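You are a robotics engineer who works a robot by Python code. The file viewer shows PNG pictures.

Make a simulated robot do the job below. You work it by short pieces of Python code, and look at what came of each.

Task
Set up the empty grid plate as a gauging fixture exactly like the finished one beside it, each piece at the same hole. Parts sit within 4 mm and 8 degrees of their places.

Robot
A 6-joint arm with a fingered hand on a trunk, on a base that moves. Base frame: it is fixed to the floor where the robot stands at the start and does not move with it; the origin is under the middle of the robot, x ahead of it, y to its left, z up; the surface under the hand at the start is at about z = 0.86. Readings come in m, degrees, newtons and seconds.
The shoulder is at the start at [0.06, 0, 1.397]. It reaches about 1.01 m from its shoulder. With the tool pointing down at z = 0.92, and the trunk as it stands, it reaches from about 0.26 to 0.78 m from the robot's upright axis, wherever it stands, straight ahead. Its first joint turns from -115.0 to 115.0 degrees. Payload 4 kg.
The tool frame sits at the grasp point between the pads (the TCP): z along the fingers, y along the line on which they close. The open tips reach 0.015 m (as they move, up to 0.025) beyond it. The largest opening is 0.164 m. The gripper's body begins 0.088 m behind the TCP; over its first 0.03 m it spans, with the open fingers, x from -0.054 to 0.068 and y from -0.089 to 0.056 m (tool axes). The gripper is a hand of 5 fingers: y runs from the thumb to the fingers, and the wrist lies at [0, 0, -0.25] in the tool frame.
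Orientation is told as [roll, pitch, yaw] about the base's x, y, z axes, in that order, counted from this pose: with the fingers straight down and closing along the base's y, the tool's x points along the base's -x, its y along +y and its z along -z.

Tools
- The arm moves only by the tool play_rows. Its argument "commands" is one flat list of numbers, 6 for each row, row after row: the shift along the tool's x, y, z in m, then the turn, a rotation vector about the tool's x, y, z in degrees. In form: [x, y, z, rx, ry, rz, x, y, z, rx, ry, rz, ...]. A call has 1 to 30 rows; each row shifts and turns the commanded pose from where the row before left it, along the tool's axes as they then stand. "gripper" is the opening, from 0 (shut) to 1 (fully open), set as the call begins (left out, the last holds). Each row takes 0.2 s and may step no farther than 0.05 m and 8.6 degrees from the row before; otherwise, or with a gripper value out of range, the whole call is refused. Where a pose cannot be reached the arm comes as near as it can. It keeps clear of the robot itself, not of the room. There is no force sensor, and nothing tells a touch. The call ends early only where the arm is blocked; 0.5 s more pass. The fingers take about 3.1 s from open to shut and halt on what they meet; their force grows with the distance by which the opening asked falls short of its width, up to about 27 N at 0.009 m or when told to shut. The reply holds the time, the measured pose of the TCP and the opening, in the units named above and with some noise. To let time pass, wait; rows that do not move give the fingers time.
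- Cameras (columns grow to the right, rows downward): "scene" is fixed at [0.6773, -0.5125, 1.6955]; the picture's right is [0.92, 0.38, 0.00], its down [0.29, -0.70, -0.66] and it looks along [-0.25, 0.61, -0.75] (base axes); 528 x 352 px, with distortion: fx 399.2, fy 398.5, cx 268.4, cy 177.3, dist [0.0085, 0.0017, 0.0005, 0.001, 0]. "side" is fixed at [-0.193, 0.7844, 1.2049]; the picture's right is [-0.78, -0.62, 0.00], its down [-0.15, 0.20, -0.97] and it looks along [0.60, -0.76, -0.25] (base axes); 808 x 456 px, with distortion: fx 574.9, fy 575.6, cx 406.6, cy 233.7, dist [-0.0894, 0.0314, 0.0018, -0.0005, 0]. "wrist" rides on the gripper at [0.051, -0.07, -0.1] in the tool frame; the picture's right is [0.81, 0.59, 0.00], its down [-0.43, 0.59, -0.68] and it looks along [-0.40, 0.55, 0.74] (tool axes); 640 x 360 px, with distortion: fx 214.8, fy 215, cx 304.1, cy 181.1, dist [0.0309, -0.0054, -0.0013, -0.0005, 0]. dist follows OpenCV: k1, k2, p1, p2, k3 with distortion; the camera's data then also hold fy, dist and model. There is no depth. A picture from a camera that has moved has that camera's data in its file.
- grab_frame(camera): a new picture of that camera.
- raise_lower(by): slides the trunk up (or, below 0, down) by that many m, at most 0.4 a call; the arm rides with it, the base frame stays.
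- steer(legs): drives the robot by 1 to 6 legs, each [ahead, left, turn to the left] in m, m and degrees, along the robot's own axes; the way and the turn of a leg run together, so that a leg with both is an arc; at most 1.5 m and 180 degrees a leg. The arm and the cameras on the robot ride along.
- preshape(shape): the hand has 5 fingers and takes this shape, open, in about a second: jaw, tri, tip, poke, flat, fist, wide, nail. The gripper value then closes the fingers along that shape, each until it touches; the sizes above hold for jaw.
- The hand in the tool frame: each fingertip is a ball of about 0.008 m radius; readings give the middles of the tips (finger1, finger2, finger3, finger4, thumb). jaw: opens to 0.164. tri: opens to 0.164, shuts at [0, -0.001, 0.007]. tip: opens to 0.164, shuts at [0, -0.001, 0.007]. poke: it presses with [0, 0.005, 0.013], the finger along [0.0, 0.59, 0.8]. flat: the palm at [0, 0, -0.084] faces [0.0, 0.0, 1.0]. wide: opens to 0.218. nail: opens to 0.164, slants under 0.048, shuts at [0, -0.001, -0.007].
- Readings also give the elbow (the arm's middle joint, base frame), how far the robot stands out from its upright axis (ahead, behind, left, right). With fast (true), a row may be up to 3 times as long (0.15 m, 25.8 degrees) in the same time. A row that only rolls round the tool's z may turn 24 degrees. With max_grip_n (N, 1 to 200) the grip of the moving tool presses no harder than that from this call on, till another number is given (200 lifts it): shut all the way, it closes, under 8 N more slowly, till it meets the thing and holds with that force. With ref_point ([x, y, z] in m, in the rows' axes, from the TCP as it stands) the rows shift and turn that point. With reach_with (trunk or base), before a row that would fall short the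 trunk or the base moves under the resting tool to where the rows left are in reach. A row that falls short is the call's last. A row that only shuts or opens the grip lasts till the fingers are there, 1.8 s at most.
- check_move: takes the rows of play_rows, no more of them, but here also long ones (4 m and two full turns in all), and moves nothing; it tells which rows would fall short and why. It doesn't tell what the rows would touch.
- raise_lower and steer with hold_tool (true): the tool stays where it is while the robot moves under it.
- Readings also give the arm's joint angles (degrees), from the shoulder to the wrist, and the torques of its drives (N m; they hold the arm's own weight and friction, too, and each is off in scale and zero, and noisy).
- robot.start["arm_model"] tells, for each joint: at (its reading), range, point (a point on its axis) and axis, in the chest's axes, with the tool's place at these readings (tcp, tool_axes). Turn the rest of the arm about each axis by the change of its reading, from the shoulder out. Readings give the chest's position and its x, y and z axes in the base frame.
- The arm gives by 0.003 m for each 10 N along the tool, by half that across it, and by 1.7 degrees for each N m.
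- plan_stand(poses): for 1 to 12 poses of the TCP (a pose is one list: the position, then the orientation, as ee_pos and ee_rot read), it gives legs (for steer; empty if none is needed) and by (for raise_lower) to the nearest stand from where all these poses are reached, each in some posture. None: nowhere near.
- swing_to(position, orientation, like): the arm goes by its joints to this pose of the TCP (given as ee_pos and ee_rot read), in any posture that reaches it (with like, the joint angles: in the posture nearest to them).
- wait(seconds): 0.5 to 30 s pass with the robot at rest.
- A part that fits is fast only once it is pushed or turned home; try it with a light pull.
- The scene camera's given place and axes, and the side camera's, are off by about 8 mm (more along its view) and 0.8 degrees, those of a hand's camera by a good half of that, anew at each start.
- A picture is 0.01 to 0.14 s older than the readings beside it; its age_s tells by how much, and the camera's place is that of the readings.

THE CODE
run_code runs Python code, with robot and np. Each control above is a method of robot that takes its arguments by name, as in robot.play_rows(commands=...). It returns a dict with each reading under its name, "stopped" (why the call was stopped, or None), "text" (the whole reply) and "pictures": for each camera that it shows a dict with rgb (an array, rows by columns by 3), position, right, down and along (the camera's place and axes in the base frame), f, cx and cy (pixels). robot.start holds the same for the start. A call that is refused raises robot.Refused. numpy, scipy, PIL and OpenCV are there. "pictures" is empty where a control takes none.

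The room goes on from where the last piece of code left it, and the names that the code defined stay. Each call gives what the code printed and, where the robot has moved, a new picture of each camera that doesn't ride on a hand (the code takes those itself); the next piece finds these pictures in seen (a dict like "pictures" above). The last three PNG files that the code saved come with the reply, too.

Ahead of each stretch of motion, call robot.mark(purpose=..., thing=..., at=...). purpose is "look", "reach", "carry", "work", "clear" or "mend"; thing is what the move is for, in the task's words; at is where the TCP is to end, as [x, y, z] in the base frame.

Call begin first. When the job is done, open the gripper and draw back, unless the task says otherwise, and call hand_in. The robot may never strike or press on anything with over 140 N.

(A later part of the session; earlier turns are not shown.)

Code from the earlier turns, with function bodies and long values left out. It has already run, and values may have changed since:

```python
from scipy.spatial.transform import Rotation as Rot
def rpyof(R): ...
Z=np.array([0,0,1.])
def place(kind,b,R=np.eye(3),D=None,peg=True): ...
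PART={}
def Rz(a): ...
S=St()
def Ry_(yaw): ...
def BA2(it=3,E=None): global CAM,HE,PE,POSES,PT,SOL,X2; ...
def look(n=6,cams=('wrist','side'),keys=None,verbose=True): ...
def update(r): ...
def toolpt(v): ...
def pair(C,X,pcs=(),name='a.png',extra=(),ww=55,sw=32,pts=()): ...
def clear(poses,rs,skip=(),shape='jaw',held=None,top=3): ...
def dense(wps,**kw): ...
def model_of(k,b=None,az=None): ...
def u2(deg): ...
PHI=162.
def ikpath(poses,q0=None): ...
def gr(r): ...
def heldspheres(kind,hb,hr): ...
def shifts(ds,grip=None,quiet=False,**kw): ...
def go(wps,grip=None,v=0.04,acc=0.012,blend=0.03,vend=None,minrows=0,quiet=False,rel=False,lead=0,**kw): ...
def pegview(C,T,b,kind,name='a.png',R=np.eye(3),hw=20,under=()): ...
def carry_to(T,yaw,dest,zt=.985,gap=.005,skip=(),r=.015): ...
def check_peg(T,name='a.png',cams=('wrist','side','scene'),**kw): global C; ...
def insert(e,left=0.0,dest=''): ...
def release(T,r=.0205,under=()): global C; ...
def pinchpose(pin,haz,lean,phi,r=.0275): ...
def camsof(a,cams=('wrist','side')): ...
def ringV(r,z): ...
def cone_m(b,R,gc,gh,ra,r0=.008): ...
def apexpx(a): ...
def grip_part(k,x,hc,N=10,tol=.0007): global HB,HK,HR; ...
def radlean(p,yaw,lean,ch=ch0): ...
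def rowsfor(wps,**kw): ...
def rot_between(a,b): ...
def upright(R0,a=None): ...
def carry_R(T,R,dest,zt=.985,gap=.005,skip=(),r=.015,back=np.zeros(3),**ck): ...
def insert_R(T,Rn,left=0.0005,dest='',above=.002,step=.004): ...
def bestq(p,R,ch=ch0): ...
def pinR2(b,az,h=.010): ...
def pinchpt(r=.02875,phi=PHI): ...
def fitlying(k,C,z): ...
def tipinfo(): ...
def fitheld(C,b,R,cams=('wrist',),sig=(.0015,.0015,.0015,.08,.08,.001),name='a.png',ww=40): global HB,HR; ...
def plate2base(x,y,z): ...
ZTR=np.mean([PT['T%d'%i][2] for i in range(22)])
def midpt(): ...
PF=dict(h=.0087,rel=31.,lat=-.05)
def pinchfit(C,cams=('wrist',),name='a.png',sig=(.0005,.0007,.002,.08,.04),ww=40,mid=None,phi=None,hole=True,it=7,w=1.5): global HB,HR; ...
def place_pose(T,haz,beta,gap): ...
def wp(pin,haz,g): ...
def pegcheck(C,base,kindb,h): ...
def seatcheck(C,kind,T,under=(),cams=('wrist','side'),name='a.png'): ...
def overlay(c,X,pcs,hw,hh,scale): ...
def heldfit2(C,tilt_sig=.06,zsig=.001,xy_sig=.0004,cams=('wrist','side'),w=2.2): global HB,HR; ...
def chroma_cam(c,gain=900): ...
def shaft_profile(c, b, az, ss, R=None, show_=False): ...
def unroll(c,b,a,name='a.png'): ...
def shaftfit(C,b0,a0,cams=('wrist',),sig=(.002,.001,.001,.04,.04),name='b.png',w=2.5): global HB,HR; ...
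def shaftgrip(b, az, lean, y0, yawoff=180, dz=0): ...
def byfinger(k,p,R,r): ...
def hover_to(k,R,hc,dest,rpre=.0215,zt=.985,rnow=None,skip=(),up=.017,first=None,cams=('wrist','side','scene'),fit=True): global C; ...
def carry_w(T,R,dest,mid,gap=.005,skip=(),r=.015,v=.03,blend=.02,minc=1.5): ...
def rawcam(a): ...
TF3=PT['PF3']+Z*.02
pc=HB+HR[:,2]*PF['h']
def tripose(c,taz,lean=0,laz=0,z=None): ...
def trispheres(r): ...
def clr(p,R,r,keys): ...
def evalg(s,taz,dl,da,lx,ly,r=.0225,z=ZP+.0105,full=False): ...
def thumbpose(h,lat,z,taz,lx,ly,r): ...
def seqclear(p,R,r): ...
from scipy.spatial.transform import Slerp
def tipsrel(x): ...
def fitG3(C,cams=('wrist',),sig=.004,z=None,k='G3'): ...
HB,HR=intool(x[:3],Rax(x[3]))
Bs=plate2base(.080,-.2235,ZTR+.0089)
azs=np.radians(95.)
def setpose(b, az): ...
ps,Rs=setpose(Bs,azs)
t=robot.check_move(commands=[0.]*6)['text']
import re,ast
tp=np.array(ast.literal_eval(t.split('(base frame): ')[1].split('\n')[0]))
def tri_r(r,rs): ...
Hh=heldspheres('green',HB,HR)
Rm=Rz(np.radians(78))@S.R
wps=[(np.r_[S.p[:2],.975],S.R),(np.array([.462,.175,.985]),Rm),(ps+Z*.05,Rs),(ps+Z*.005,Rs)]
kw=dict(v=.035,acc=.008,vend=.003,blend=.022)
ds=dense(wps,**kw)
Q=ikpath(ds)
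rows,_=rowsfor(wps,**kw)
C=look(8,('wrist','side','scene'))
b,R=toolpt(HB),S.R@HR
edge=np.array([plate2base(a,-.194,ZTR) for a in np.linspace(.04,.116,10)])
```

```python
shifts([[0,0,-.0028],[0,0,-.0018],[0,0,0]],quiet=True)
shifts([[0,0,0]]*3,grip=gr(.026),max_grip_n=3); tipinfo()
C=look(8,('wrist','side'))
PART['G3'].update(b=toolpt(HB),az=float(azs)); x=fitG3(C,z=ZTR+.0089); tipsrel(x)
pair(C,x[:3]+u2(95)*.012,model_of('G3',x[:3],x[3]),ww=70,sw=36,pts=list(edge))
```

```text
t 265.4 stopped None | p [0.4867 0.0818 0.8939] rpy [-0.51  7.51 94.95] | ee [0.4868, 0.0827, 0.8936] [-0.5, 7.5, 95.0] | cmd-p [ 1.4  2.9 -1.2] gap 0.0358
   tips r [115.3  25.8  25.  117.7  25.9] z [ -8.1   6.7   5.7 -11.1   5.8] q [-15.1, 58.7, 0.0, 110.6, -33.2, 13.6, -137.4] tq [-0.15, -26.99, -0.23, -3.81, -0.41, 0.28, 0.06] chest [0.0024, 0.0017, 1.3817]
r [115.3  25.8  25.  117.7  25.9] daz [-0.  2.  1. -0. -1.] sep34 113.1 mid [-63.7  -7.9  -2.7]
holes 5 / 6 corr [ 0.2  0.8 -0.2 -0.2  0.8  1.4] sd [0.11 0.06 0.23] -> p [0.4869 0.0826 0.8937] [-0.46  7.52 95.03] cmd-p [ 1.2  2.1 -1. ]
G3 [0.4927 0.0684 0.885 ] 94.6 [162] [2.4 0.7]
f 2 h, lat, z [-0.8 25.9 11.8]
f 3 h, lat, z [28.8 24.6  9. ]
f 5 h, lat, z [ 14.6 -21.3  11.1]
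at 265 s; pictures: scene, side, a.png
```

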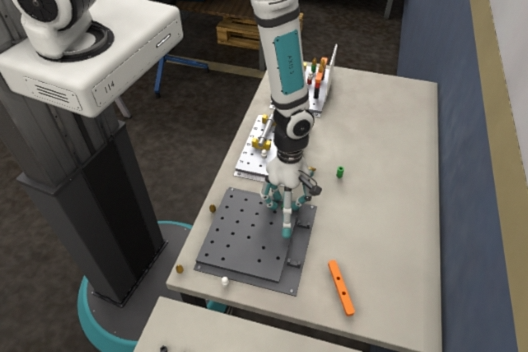

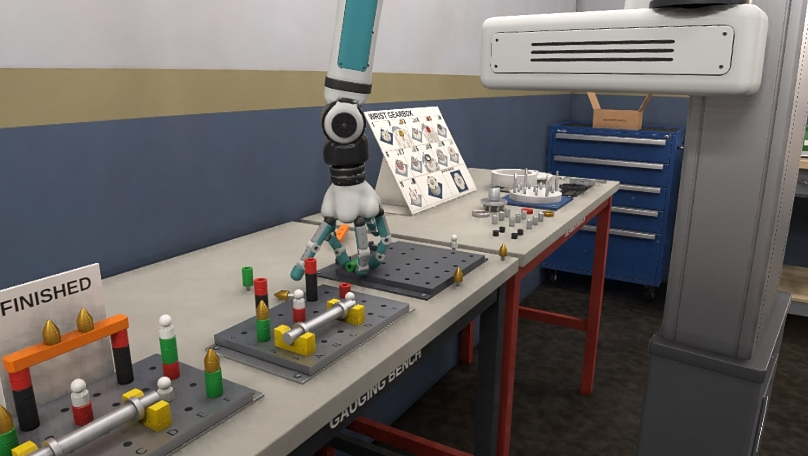

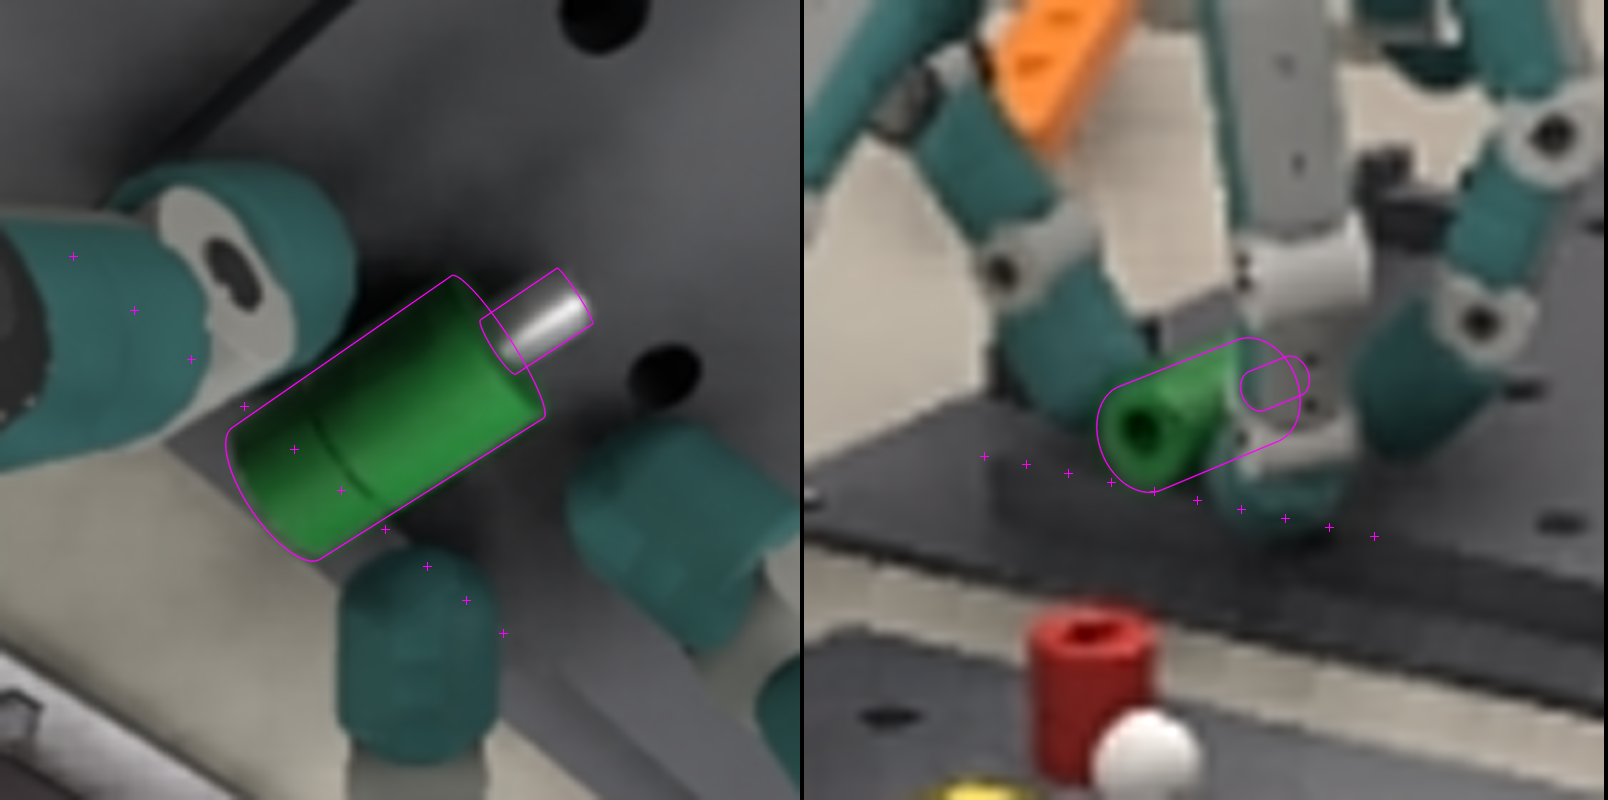

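```python
PART['G3'].update(b=x[:3].copy(),az=float(x[3])); ga=np.degrees(x[3])
pin=x[:3]+u2(ga)*.0155
for g_ in (-9,-10.5,-12):
    pg,Rg=pinchpose(pin+Z*.0004,ga-180,g_,PHI,.02875); print(g_,pg.round(4),clear([(pg,Rg)],.033,top=5),byfinger('G3',pg,Rg,.033),clear([(pg,Rg)],.0245,skip=['G3'],top=3))
pg,Rg=pinchpose(pin+Z*.0004,ga-180,-10,PHI,.02875)
wps=[(S.p+Z*.03,S.R),(np.r_[pg[:2],.945],Ry_(45))]; kw=dict(v=.03,acc=.009,vend=.006,blend=.02)
ds=dense(wps,**kw); print(clear(ds,.026,shape='tri',top=4),clear(ds[-1:],.09,top=4))
print(PF, pc)
```

```text
-9 [0.4896 0.1078 0.8887] [(0.1, 'tray', 'f3.2', 0), (1.6, 'G3', 'f4.2', 0), (5.7, 'bench', 'f1.2', 0), (6.4, 'traybase', 'f2.2', 0), (9.6, 'plate', 'f1.2', 0)] [32.8, 21.0, 1.6, 1.6, 21.0] [(-0.9, 'tray', 'f3.2', 0), (6.8, 'traybase', 'f2.2', 0), (7.0, 'bench', 'f1.2', 0)]
-10.5 [0.4896 0.1079 0.888 ] [(0.2, 'tray', 'f3.2', 0), (1.6, 'G3', 'f4.2', 0), (4.2, 'bench', 'f1.2', 0), (5.5, 'traybase', 'f2.2', 0), (8.4, 'plate', 'f1.2', 0)] [32.5, 21.0, 1.6, 1.6, 21.0] [(-1.0, 'tray', 'f3.2', 0), (5.8, 'bench', 'f1.2', 0), (6.0, 'traybase', 'f2.2', 0)]
-12 [0.4896 0.1079 0.8874] [(0.4, 'tray', 'f3.2', 0), (1.6, 'G3', 'f4.2', 0), (2.7, 'bench', 'f1.2', 0), (4.7, 'traybase', 'f2.2', 0), (7.4, 'plate', 'f1.2', 0)] [32.3, 21.0, 1.6, 1.6, 21.0] [(-1.1, 'tray', 'f3.2', 0), (4.5, 'bench', 'f1.2', 0), (5.2, 'traybase', 'f2.2', 0)]
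[(0.7, 'tray', 'f3.2', 0), (4.5, 'G3', 'f5.2', 0), (12.8, 'traybase', 'f3.2', 0), (15.8, 'bench', 'f3.2', 0)] [(29.4, 'R2', 'f3.2', 0), (32.8, 'K2', 'f3.2', 0), (48.4, 'cradle1', 'f5.2', 0), (51.6, 'plate', 'f3.2', 0)]
{'h': np.float64(0.01201926475536418), 'rel': np.float64(-11.19333057533873), 'lat': np.float64(-0.03962372891067542)} [-0.01994726  0.00642052  0.00728287]
at 265 s; pictures: none, as the robot has not moved
```

```python
robot.mark(purpose='mend',thing='green standoff, regrip to stand it up',at=[float(a) for a in pg])
go(wps,**kw)
r=robot.preshape(shape='jaw'); update(r); S.g=1.0
wps=[(np.r_[pg[:2],.955],Ry_(-30)),(pg+Z*.055,Rg),(pg+Z*.022,Rg)]; kw=dict(v=.03,acc=.012,vend=.003,blend=.02)
ds=dense(wps,**kw); n=len(ds)
cl=min(clear([ds[i]],max(.09-.024*i*.05,.033),top=1)[0] for i in range(n)); Q=ikpath(ds); print(n//4,cl,Q[-1].round(1),Q[:,-1].max()); assert cl[0]>3 and Q[:,-1].max()<.01
go(wps,grip=gr(.033),max_grip_n=20,**kw); tipinfo()
C=look(8,('wrist','side','scene')); x=fitG3(C,z=ZTR+.0089)
pair(C,x[:3]+u2(95)*.012,model_of('G3',x[:3],x[3]),ww=70,sw=36,pts=list(edge))
```

```text
t 268.0 stopped None | p [0.4903 0.1084 0.9444] rpy [-0.06  0.19 44.76] | ee [0.4903, 0.1078, 0.9431] [-0.1, 0.1, 44.7] | cmd-p [0.1 2.  0. ] gap 0.0358
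   tips r [116.7  25.8  25.  117.7  25.9] z [ -8.4   6.7   5.7 -11.1   5.8] q [-14.1, 50.8, 0.0, 114.1, -0.5, 15.1, -120.2] tq [-0.15, -25.12, -0.05, -5.16, -0.38, 0.24, 0.09] chest [0.0022, 0.0017, 1.3817]
22 (12.2, 'G3', 'f4.2', 0) [-19.5  57.3 109.  -31.2  18.9  63.    0. ] 9.143058843875256e-12
t 273.9 stopped None | p [0.488  0.108  0.9102] rpy [   2.95   -9.34 -103.75] | ee [0.4877, 0.1084, 0.909] [2.9, -9.3, -103.7] | cmd-p [ 2.4  2.4 -0.6] gap 0.0484
   tips r [31.8 32.6 33.3 31.9 32.9] z [7.  7.  7.  6.1 6.5] q [-19.4, 57.1, 0.0, 109.4, -30.9, 18.6, 62.7] tq [0.41, -27.67, 0.0, -5.05, -0.36, 0.49, 0.0] chest [0.0023, 0.002, 1.3817]
r [31.8 32.6 33.3 31.9 32.9] daz [ 1. -1. -1. -1. -0.] sep34 38.2 mid [-24.8   9.1   6.6]
holes 9 / 9 corr [ 0.3  0.6  0.3 -0.8  1.   1. ] sd [0.11 0.11 0.14] -> p [0.4882 0.1086 0.9105] [   2.9    -9.39 -103.68] cmd-p [ 2.1  1.7 -0.9]
G3 [0.4933 0.0675 0.885 ] 94.8 [165] [ 0.5 -0.9]
at 274 s; pictures: scene, side, a.png
```

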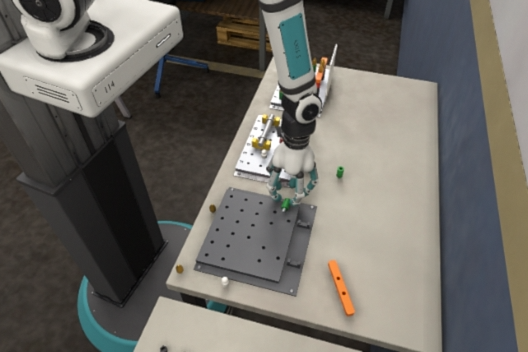

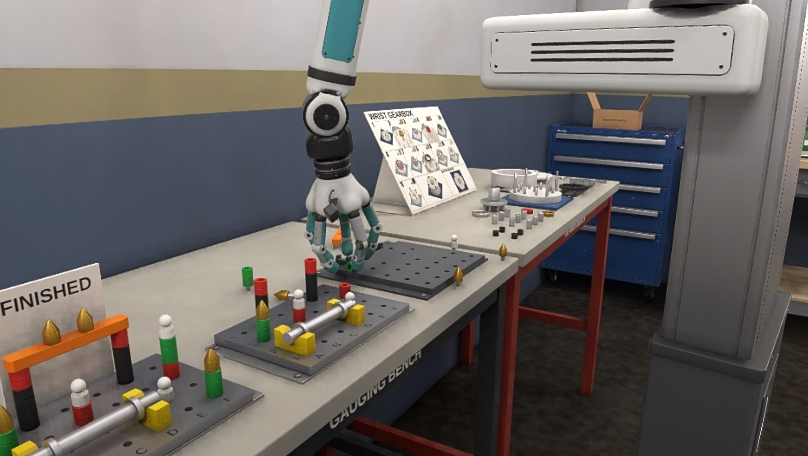

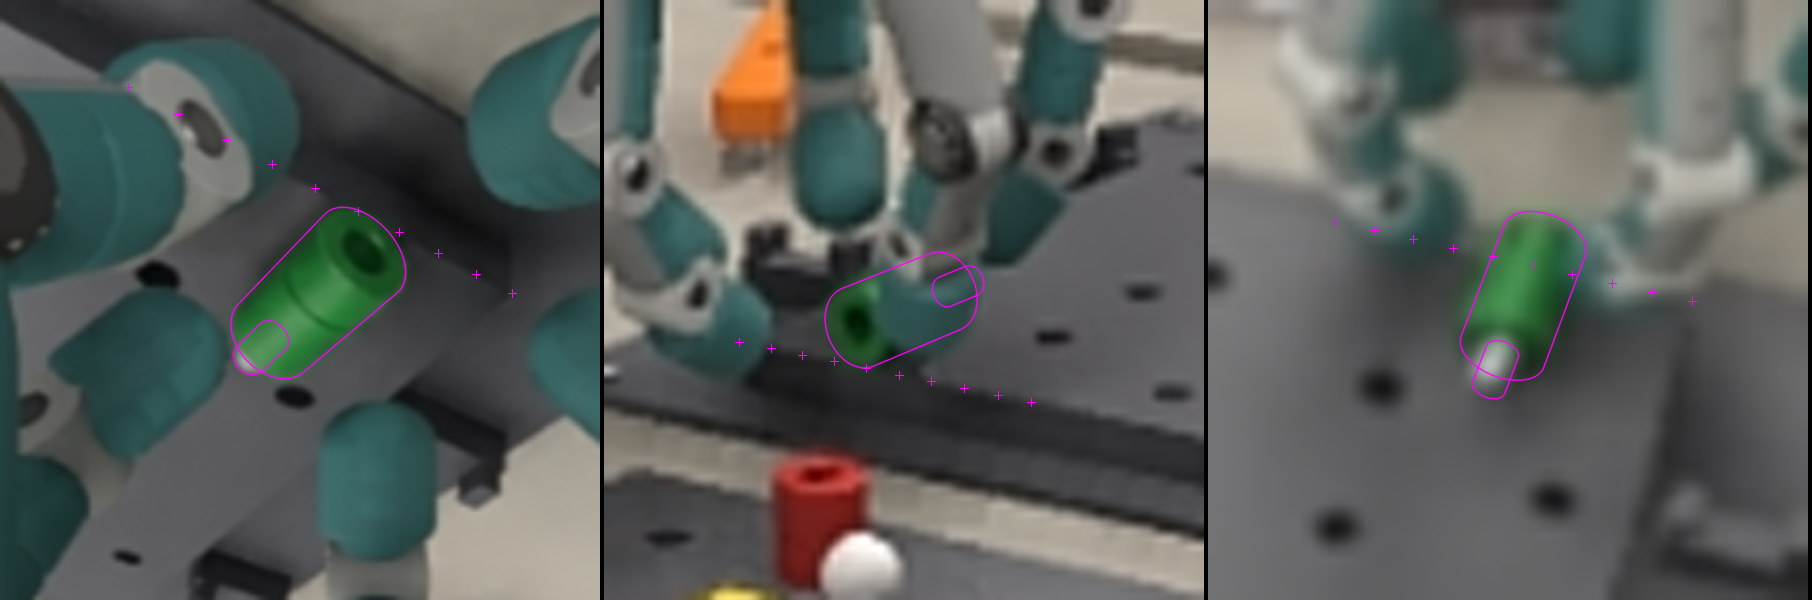

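```python
PART['G3'].update(b=x[:3].copy(),az=float(x[3])); ga=np.degrees(x[3]); pin=x[:3]+u2(ga)*.016
d=pin-Z*.0002-pinchpt(); print((d*1000).round(1))
shifts([np.r_[d[:2]*.7,d[2]*.3],np.r_[d[:2]*.3,d[2]*.35],[0,0,d[2]*.23],[0,0,d[2]*.12]]); tipinfo()
C=look(8,('wrist','side')); x=fitG3(C,z=ZTR+.0089); PART['G3'].update(b=x[:3].copy(),az=float(x[3]))
def pairrel(x,z0):
    a=np.degrees(x[3])
    for n_,tt in (('f3',toolpt(S.tips[2])),('f4',toolpt(S.tips[3])),('pinch',pinchpt())): print(n_,'h, lat, z',(np.array([(tt-x[:3])@u2(a),(tt-x[:3])@u2(a+90),tt[2]-z0])*1000).round(1))
pairrel(x,ZTR)
pair(C,x[:3]+u2(95)*.012,model_of('G3',x[:3],x[3]),ww=60,sw=30,pts=[toolpt(t) for t in S.tips])
```

```text
[  1.8  -1.2 -23.1]
t 275.1 stopped None | p [0.4904 0.1067 0.8874] rpy [   2.96   -9.4  -103.82] | ee [0.4906, 0.1069, 0.8869] [3.0, -9.4, -103.8] | cmd-p [ 1.8  2.4 -0.9] gap 0.0488
   tips r [31.8 32.6 33.3 31.9 32.9] z [7.  7.  7.  6.1 6.5] q [-19.2, 60.6, 0.0, 107.1, -33.1, 17.5, 64.8] tq [-0.67, -26.89, -0.1, -3.42, -0.46, 0.26, 0.06] chest [0.0023, 0.0019, 1.3817]
r [31.8 32.6 33.3 31.9 32.9] daz [ 1. -1. -1. -1. -0.] sep34 38.2 mid [-24.8   9.1   6.6]
holes 9 / 9 corr [-0.1  0.   0.3 -0.7  0.5  1.4] sd [0.11 0.2  0.21] -> p [0.4902 0.1067 0.8877] [   2.94   -9.44 -103.73] cmd-p [ 1.9  2.4 -1.1]
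G3 [0.4928 0.0675 0.885 ] 94.1 [158] [-0.4 -0. ]
f3 h, lat, z [ 12.2 -20.5   9.2]
f4 h, lat, z [12.3 17.7 10.1]
pinch h, lat, z [15.3 -0.4  9. ]
at 275 s; pictures: scene, side, a.png
```

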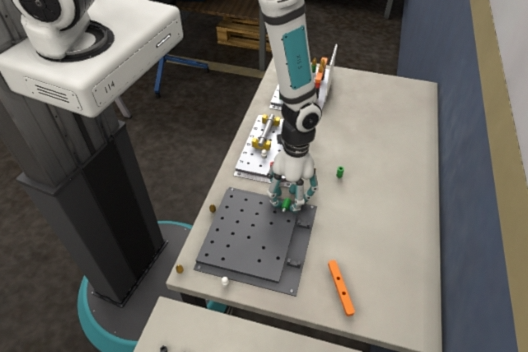

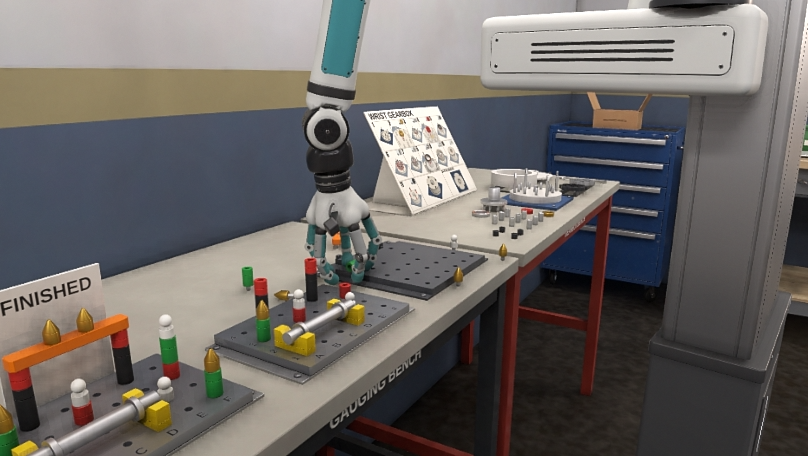

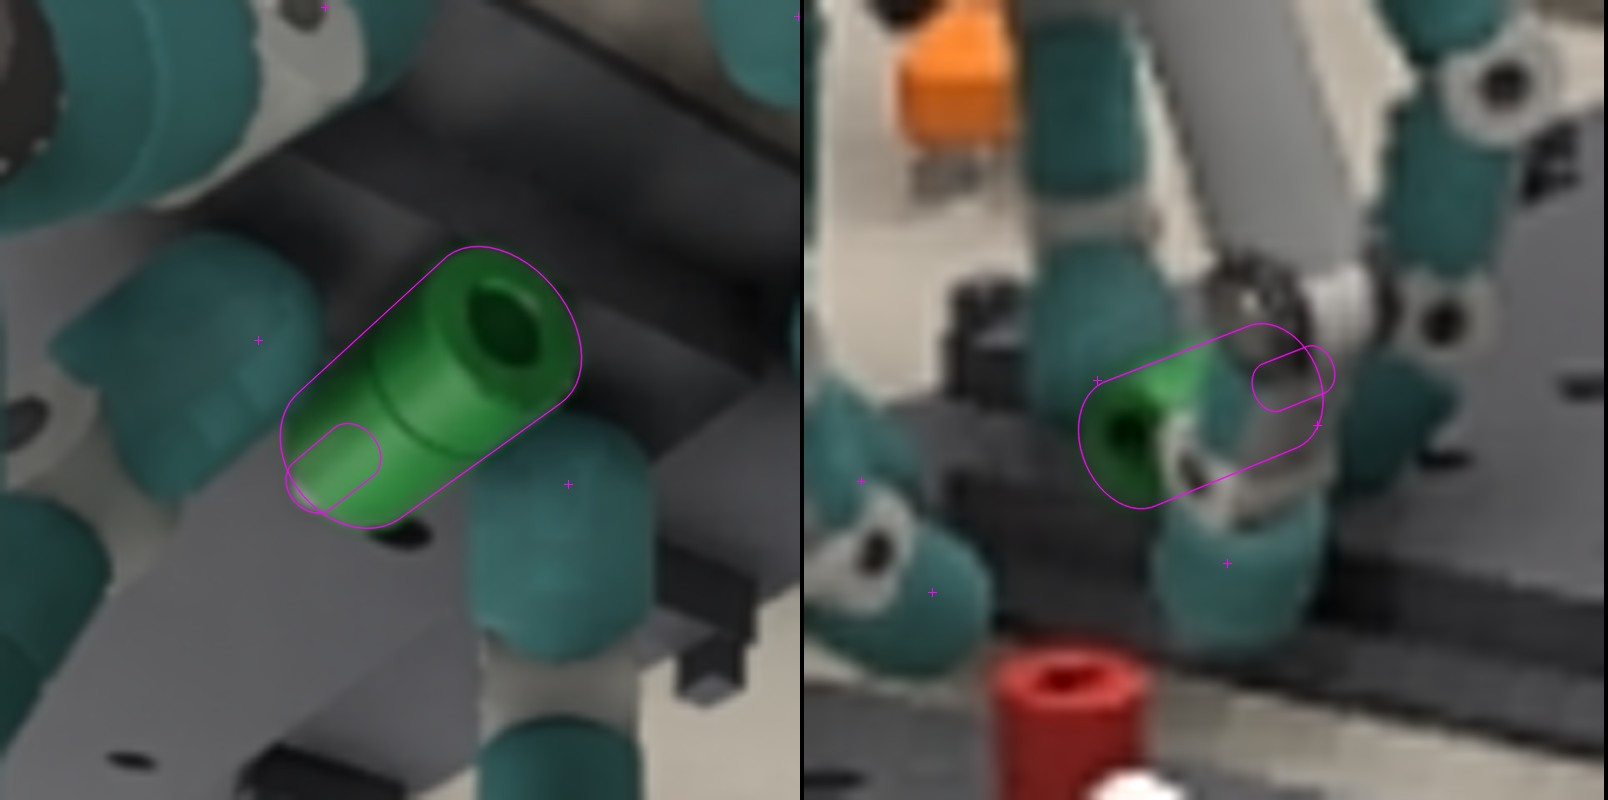

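```python
shifts([[0,0,-.0007],[0,0,0],[0,0,0],[0,0,0]],grip=gr(.0245),max_grip_n=8); tipinfo()
C=look(8,('wrist','side')); x=fitG3(C,z=ZTR+.0089); pairrel(x,ZTR)
pair(C,x[:3]+u2(95)*.012,model_of('G3',x[:3],x[3]),ww=60,sw=30,pts=[toolpt(t) for t in S.tips])
```

```text
t 277.0 stopped None | p [0.4907 0.1065 0.8892] rpy [   3.22   -9.64 -103.9 ] | ee [0.4906, 0.1075, 0.8881] [3.2, -9.6, -103.9] | cmd-p [ 1.4  2.7 -3.3] gap 0.0316
   tips r [24.2 23.  25.5 24.7 24.8] z [5.5 7.8 6.7 7.  6.7] q [-19.3, 60.5, 0.0, 107.0, -33.7, 17.8, 65.4] tq [-1.21, -23.23, -0.18, -3.16, -0.15, -0.34, -0.03] chest [0.0022, 0.0026, 1.3819]
r [24.2 23.  25.5 24.7 24.8] daz [-1. -1. -3.  0. -1.] sep34 30.6 mid [-18.7   6.8   6.8]
holes 14 / 14 corr [0.7 0.  0.2 0.5 1.9 1.8] sd [0.09 0.12 0.11] -> p [0.4914 0.1065 0.8894] [   3.1    -9.64 -103.78] cmd-p [ 0.7  2.7 -3.6]
G3 [0.4951 0.072  0.885 ] 97.9 [147] [2.3 4.5]
f3 h, lat, z [ 13.  -15.7  10.2]
f4 h, lat, z [14.8 14.8  9.9]
pinch h, lat, z [10.6  0.4 10.8]
at 277 s; pictures: scene, side, a.png
```

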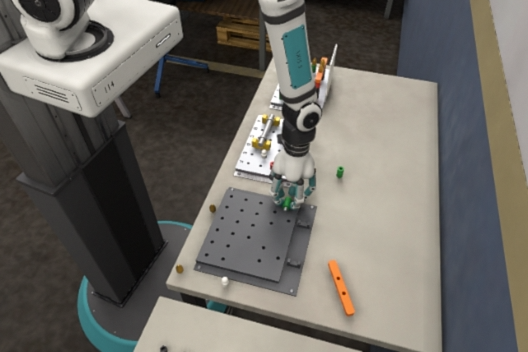

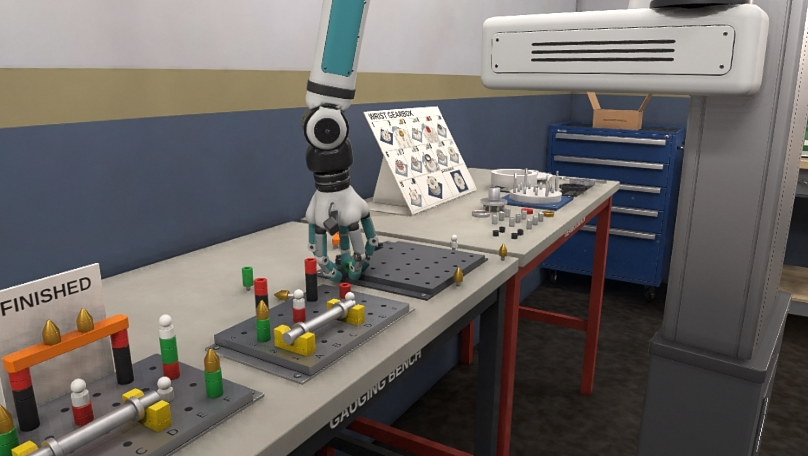

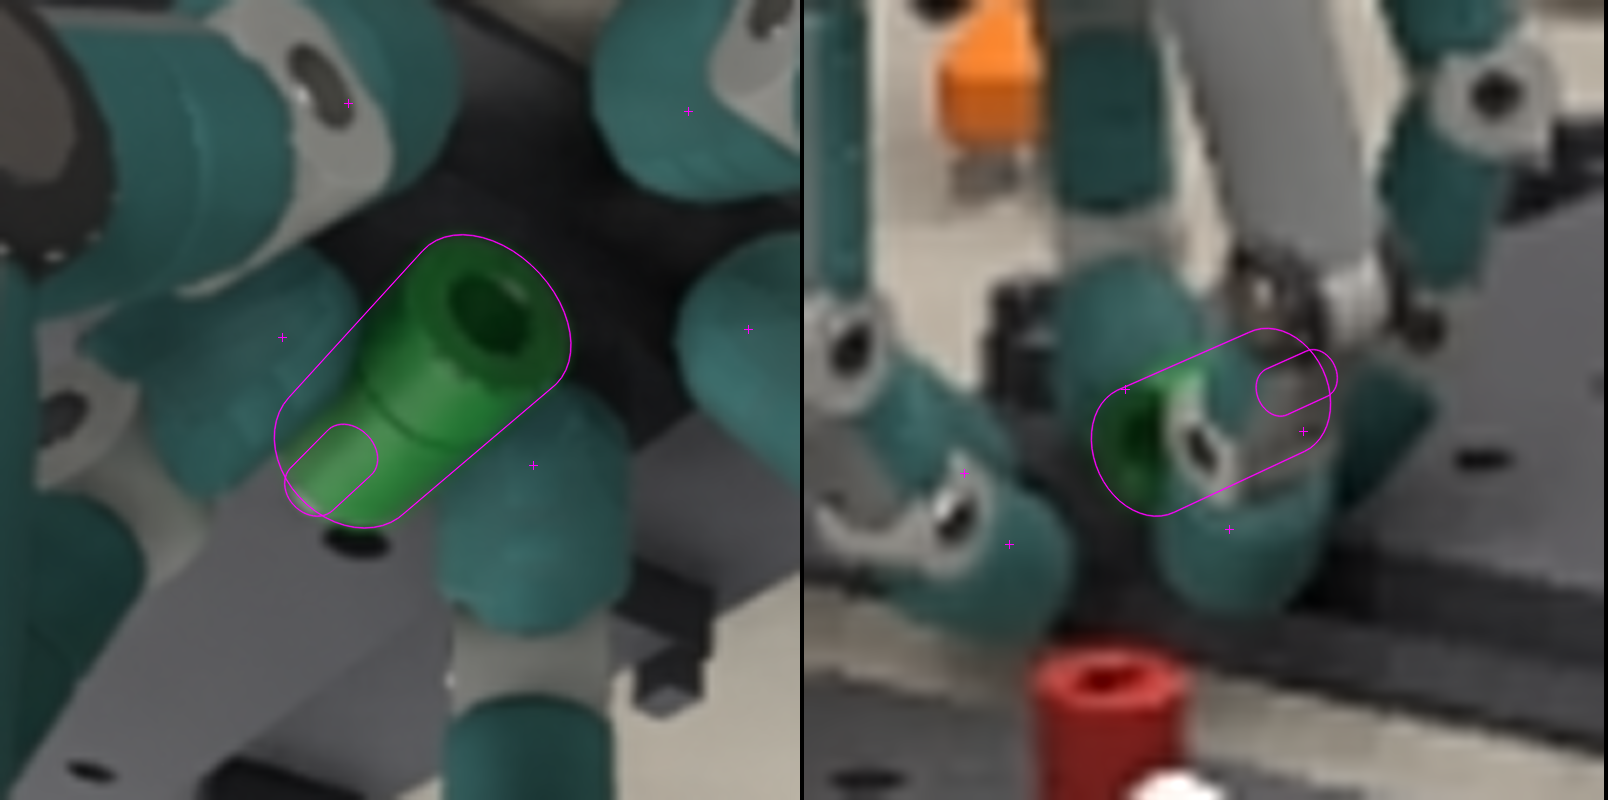

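```python
robot.mark(purpose='carry', thing='green standoff onto the red one at F3', at=[0.411,0.188,0.935])
shifts([[0,0,.003],[0,0,.005],[0,0,.007]]); tipinfo()
HK='G3'; PF.update(h=.014,rel=-10.,lat=-.05)
C=look(8,('wrist','side')); b,R=pinchfit(C,cams=('wrist','side'),sig=(.0015,.001,.002,.06,.05),it=9,ww=60)
```

```text
t 278.3 stopped None | p [0.4908 0.1063 0.9017] rpy [   3.02   -9.4  -103.71] | ee [0.4909, 0.1059, 0.9013] [3.0, -9.5, -103.6] | cmd-p [ 1.4  2.8 -0.9] gap 0.0327
   tips r [24.2 23.  22.8 25.4 24.8] z [5.5 7.8 6.5 6.7 6.7] q [-19.1, 58.5, 0.0, 108.4, -31.7, 18.1, 63.2] tq [0.27, -26.81, -0.26, -4.87, -0.3, 0.48, -0.06] chest [0.0027, 0.003, 1.3818]
r [24.2 23.  22.8 25.4 24.8] daz [-1. -1. -3.  0. -1.] sep34 29.5 mid [-18.2   5.5   6.6]
holes 13 / 13 corr [-0.2  0.1 -0.1  0.8  1.2  0.6] sd [0.11 0.13 0.18] -> p [0.4906 0.1064 0.9016] [   2.94   -9.37 -103.67] cmd-p [ 1.6  2.7 -0.7]
pinchfit off [ 0.3  -0.37] h 15.2 rel -10.4 lat 4.6 deg world axis [-0.158  0.987  0.01 ] [121, 11] [0.2 0.5 0.6 8.7 4.5] [-0.12  0.08]
at 279 s; pictures: scene, side, a.png
```

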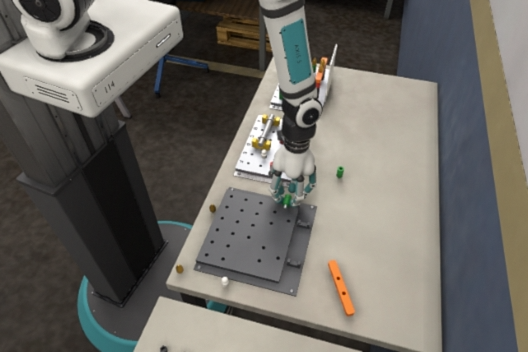

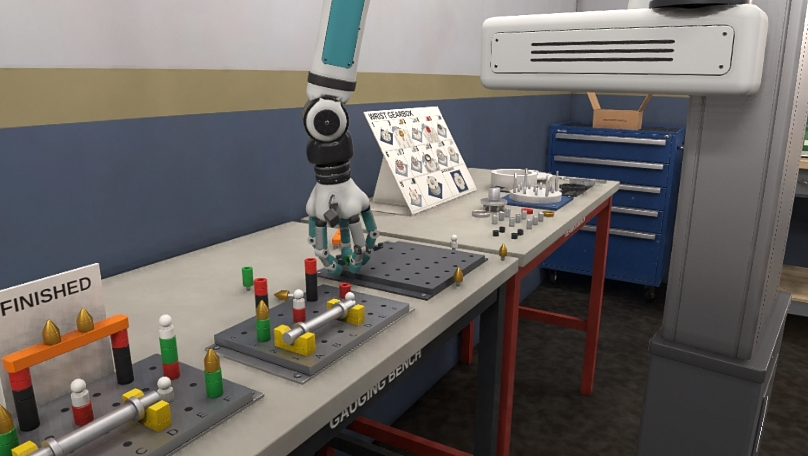

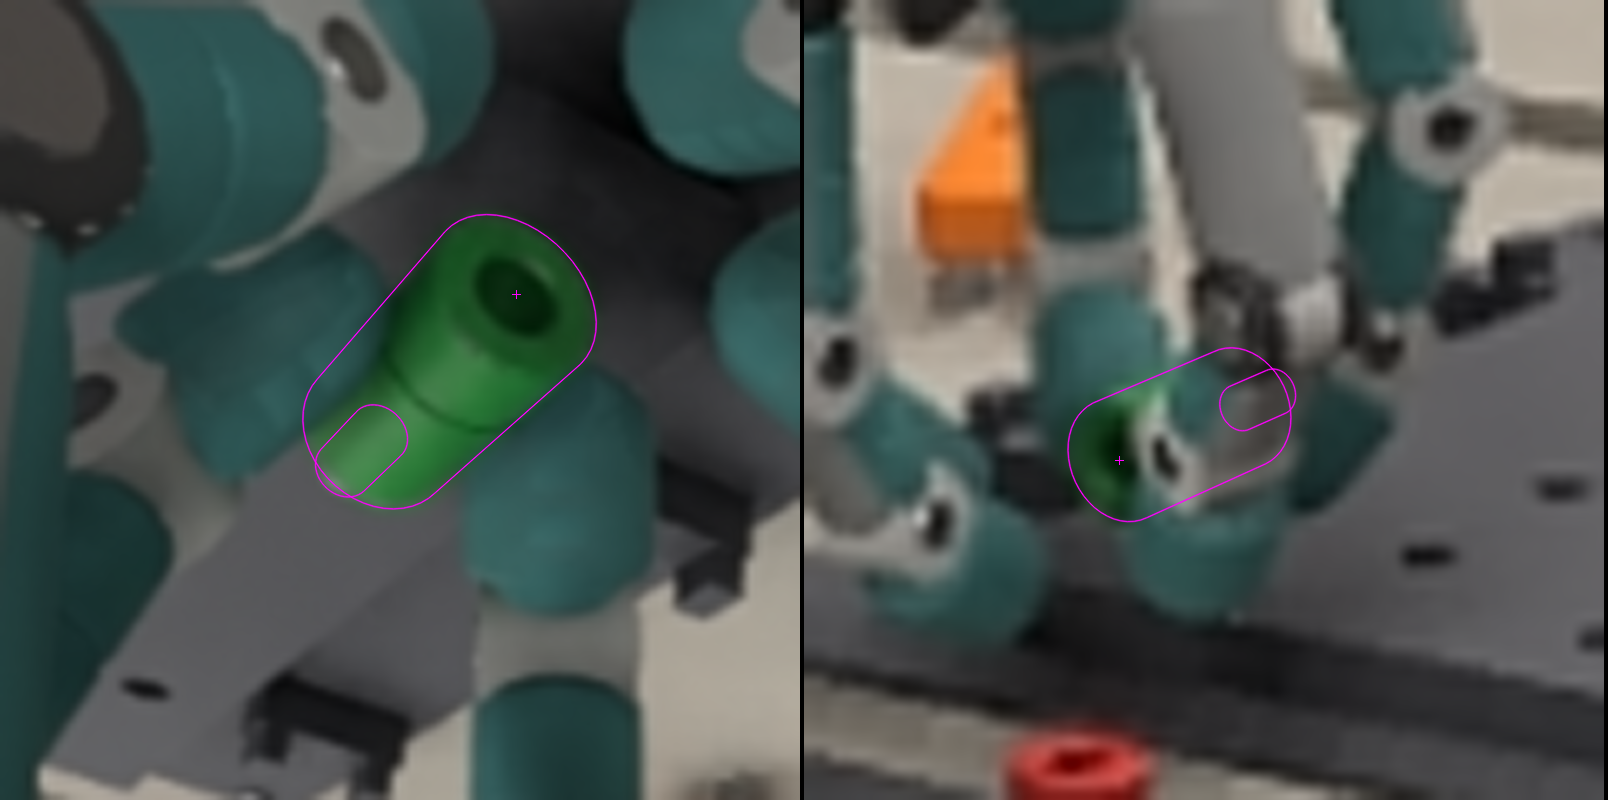

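```python
T=TF3
for be in (79.,79.6):
    pp,RP_=place_pose(T,-85,be,.007); print(be,pp.round(4),(RP_@HR[:,2]).round(3))
pp,RP_=place_pose(T,-85,79.4,.007)
sl=Slerp([0,1],Rot.from_matrix([S.R,RP_]))
wps=[(S.p+np.array([0,0,.022]),sl(.05).as_matrix()),(np.array([.455,.14,.968]),sl(.55).as_matrix()),(pp+np.array([0,-.002,.018]),RP_),(pp,RP_)]; kw=dict(v=.03,acc=.007,vend=.003,blend=.022)
ds=dense(wps,**kw); Hh=heldspheres('green',HB,HR)
print(clear(ds,.0245,skip=['G3'],held=Hh,top=5),clear([(pp-Z*.0165,RP_)],.0245,skip=['G3'],top=3))
Q=ikpath(ds); print(Q[::10].round(1),Q[-1].round(1),Q[:,-1].max())
rows,_=rowsfor(wps,**kw); print(len(rows)//6, robot.check_move(commands=rows[:180])['text'][:100])
```

```text
79.0 [0.4127 0.1881 0.9485] [-0.001  0.011  1.   ]
79.6 [0.4127 0.1876 0.9485] [-0.001  0.001  1.   ]
[(6.9, 'R1', 'held', 67), (13.3, 'tray', 'f2.2', 0), (18.0, 'R2', 'f2.2', 67), (21.3, 'traybase', 'f2.2', 0), (21.4, 'bench', 'f1.2', 0)] [(3.5, 'R1', 'f3.2', 0), (10.2, 'plate', 'f3.1', 0), (15.4, 'R2', 'f2.2', 0)]
[[-18.9  58.3 108.4 -30.7  18.2  61.9   0. ]
 [-15.1  53.8 112.2  -6.7  14.9  35.4   0. ]
 [ -7.   51.5 116.1  53.   20.6 -29.8   0. ]
 [  1.2  53.8 116.6  69.6  38.  -52.5   0. ]
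 [  6.8  62.4 113.1  74.4  56.1 -62.6   0. ]
 [  9.1  73.1 107.2  75.7  72.2 -67.8   0. ]
 [  9.1  79.5 102.6  76.3  78.9 -69.5   0. ]] [  8.9  80.8 101.4  76.5  78.9 -69.6   0. ] 1.1925001909946192e-10
17 every row is in reach
fingertips at the last pose, as now bent (base frame): [[0.413, 0.198, 0.97],
at 279 s; pictures: scene, side
```

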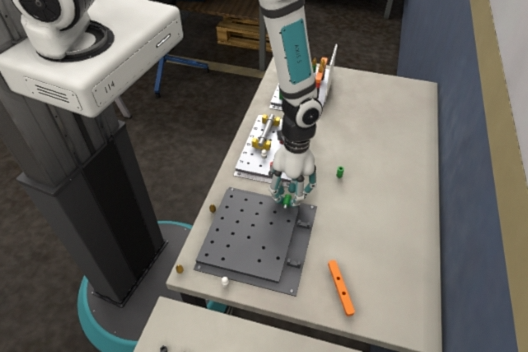

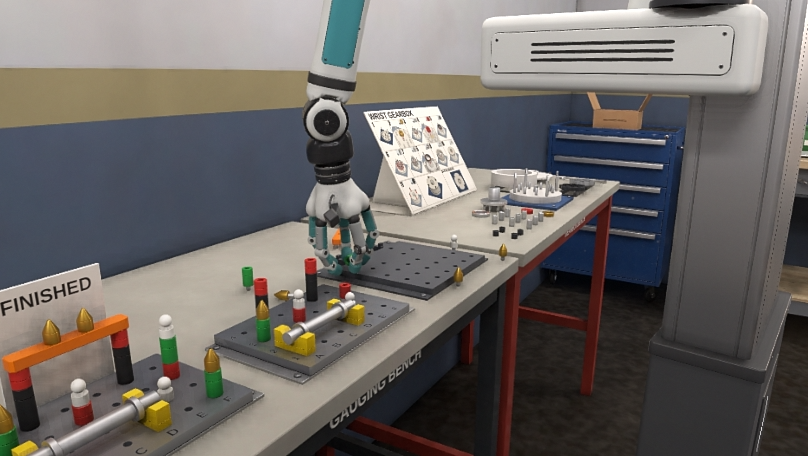

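```python
go(wps,**kw); tipinfo()
C=look(10,('wrist','side')); b,R,Tk,e=pegcheck(C,PT['PF3'],'red',.02)
print(np.degrees(R[:2,2]).round(1), ((b-R[:,2]*.0095-TF3)*1000).round(2))
```

```text
t 282.7 stopped None | p [0.4124 0.1884 0.9485] rpy [ -64.14   65.34 -151.42] | ee [0.4134, 0.1892, 0.9485] [-64.1, 65.4, -151.5] | cmd-p [ 1.1  1.9 -0.6] gap 0.0327
   tips r [24.4 23.  24.8 24.5 24.8] z [7.2 7.8 6.8 6.5 6.7] q [8.8, 80.8, 0.0, 101.6, 76.8, 79.0, -70.1] tq [-0.39, -26.6, -0.28, -0.29, -0.34, 1.86, 0.02] chest [0.0025, 0.0004, 1.3816]
r [24.4 23.  24.8 24.5 24.8] daz [-2. -1.  1.  3. -1.] sep34 29.7 mid [-18.8   5.6   6.6]
holes 1 / 1 corr [ 0.2 -0.1 -0.1 -0.2 -0.1 -0.2] sd [0.3  0.49 0.43] -> p [0.4126 0.1883 0.9484] [ -64.11   65.34 -151.41] cmd-p [ 0.9  2.  -0.6]
pinchfit off [ 0.16 -0.83] h 14.3 rel -10.3 lat 0.6 deg world axis [0.064 0.009 0.998] [114, 59] [0.1 0.1 0.1 7.  3.1] [-0.14 -0.01]
lower top [-0.1  -0.37  0.01] [49, 49] tip-hole [-1.43  1.2   7.25]
[3.7 0.5] [-1.53  0.83  7.27]
at 283 s; pictures: scene, side, a.png
```

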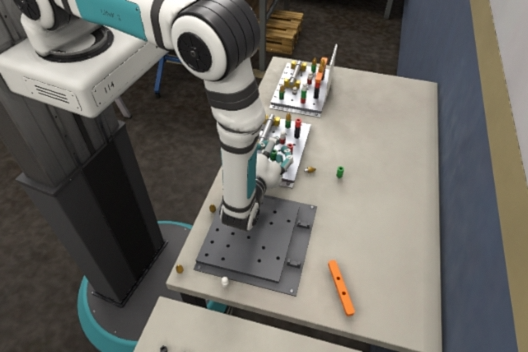

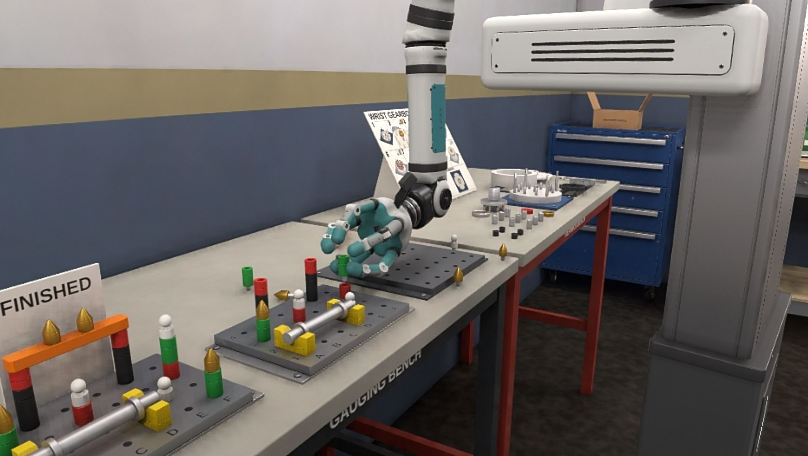

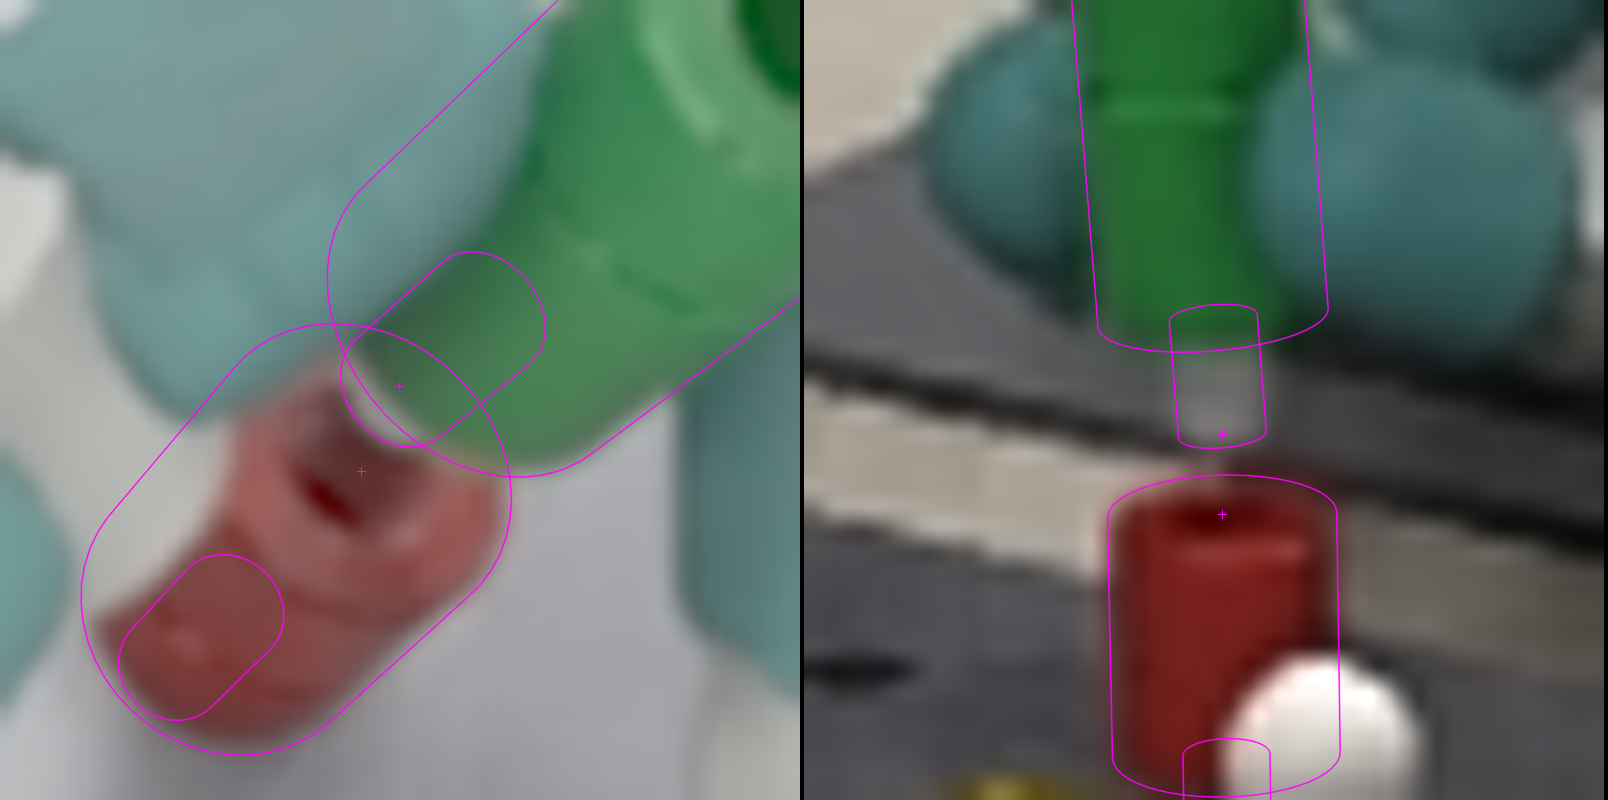

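```python
def straighten(b,R,Tk,gap,frac=1.):
    tip=b-R[:,2]*.0095; rv=Rot.from_matrix(rot_between(R[:,2],Z)).as_rotvec()*frac; dR=Rot.from_rotvec(rv).as_matrix()
    return Tk+Z*gap+dR@(S.p-tip),dR@S.R
Tm=(Tk+TF3)/2
p2,R2=straighten(b,R,Tm,.003); print(((p2-S.p)*1000).round(1),ikpath([(p2,R2)]).round(1))
go([(p2,R2)],v=.003,acc=.002,minrows=3,rel=True); tipinfo(); PF['lat']=0.01
C=look(10,('wrist','side')); b,R,Tk,e=pegcheck(C,PT['PF3'],'red',.02)
print(np.degrees(R[:2,2]).round(1), ((b-R[:,2]*.0095-TF3)*1000).round(2))
```

```text
[-1.4 -1.4 -4.2] [[  8.9  81.6 101.3  77.6  79.1 -74.3   0. ]]
t 283.6 stopped None | p [0.4102 0.1864 0.9445] rpy [ -60.17   68.72 -147.58] | ee [0.4104, 0.1866, 0.9441] [-60.1, 68.7, -147.5] | cmd-p [ 1.9  2.5 -0.7] gap 0.0326
   tips r [24.4 23.  24.6 24.6 24.8] z [7.2 7.8 6.4 6.9 6.7] q [9.2, 81.5, 0.0, 101.6, 77.1, 78.9, -74.6] tq [0.07, -26.72, 0.07, -0.28, -0.39, 1.84, 0.05] chest [0.0025, 0.0004, 1.3816]
r [24.4 23.  24.6 24.6 24.8] daz [-2. -1. -1.  1. -1.] sep34 29.4 mid [-18.8   6.1   6.6]
holes 1 / 1 corr [ 1.1 -0.1  0.1  0.1 -0.5 -0.8] sd [0.36 0.51 0.43] -> p [0.4112 0.1863 0.9446] [ -60.14   68.74 -147.6 ] cmd-p [ 0.9  2.6 -0.9]
pinchfit off [ 0.2 -1.1] h 14.7 rel -11.3 lat 1.5 deg world axis [-0.013 -0.017  1.   ] [121, 61] [0.1 0.1 0.1 6.  2.8] [ 0.07 -0.08]
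lower top [-0.19 -0.33 -0.43] [29, 50] tip-hole [0.41 0.24 3.32]
[-0.8 -1. ] [ 0.22 -0.1   2.89]
at 284 s; pictures: scene, side, a.png
```

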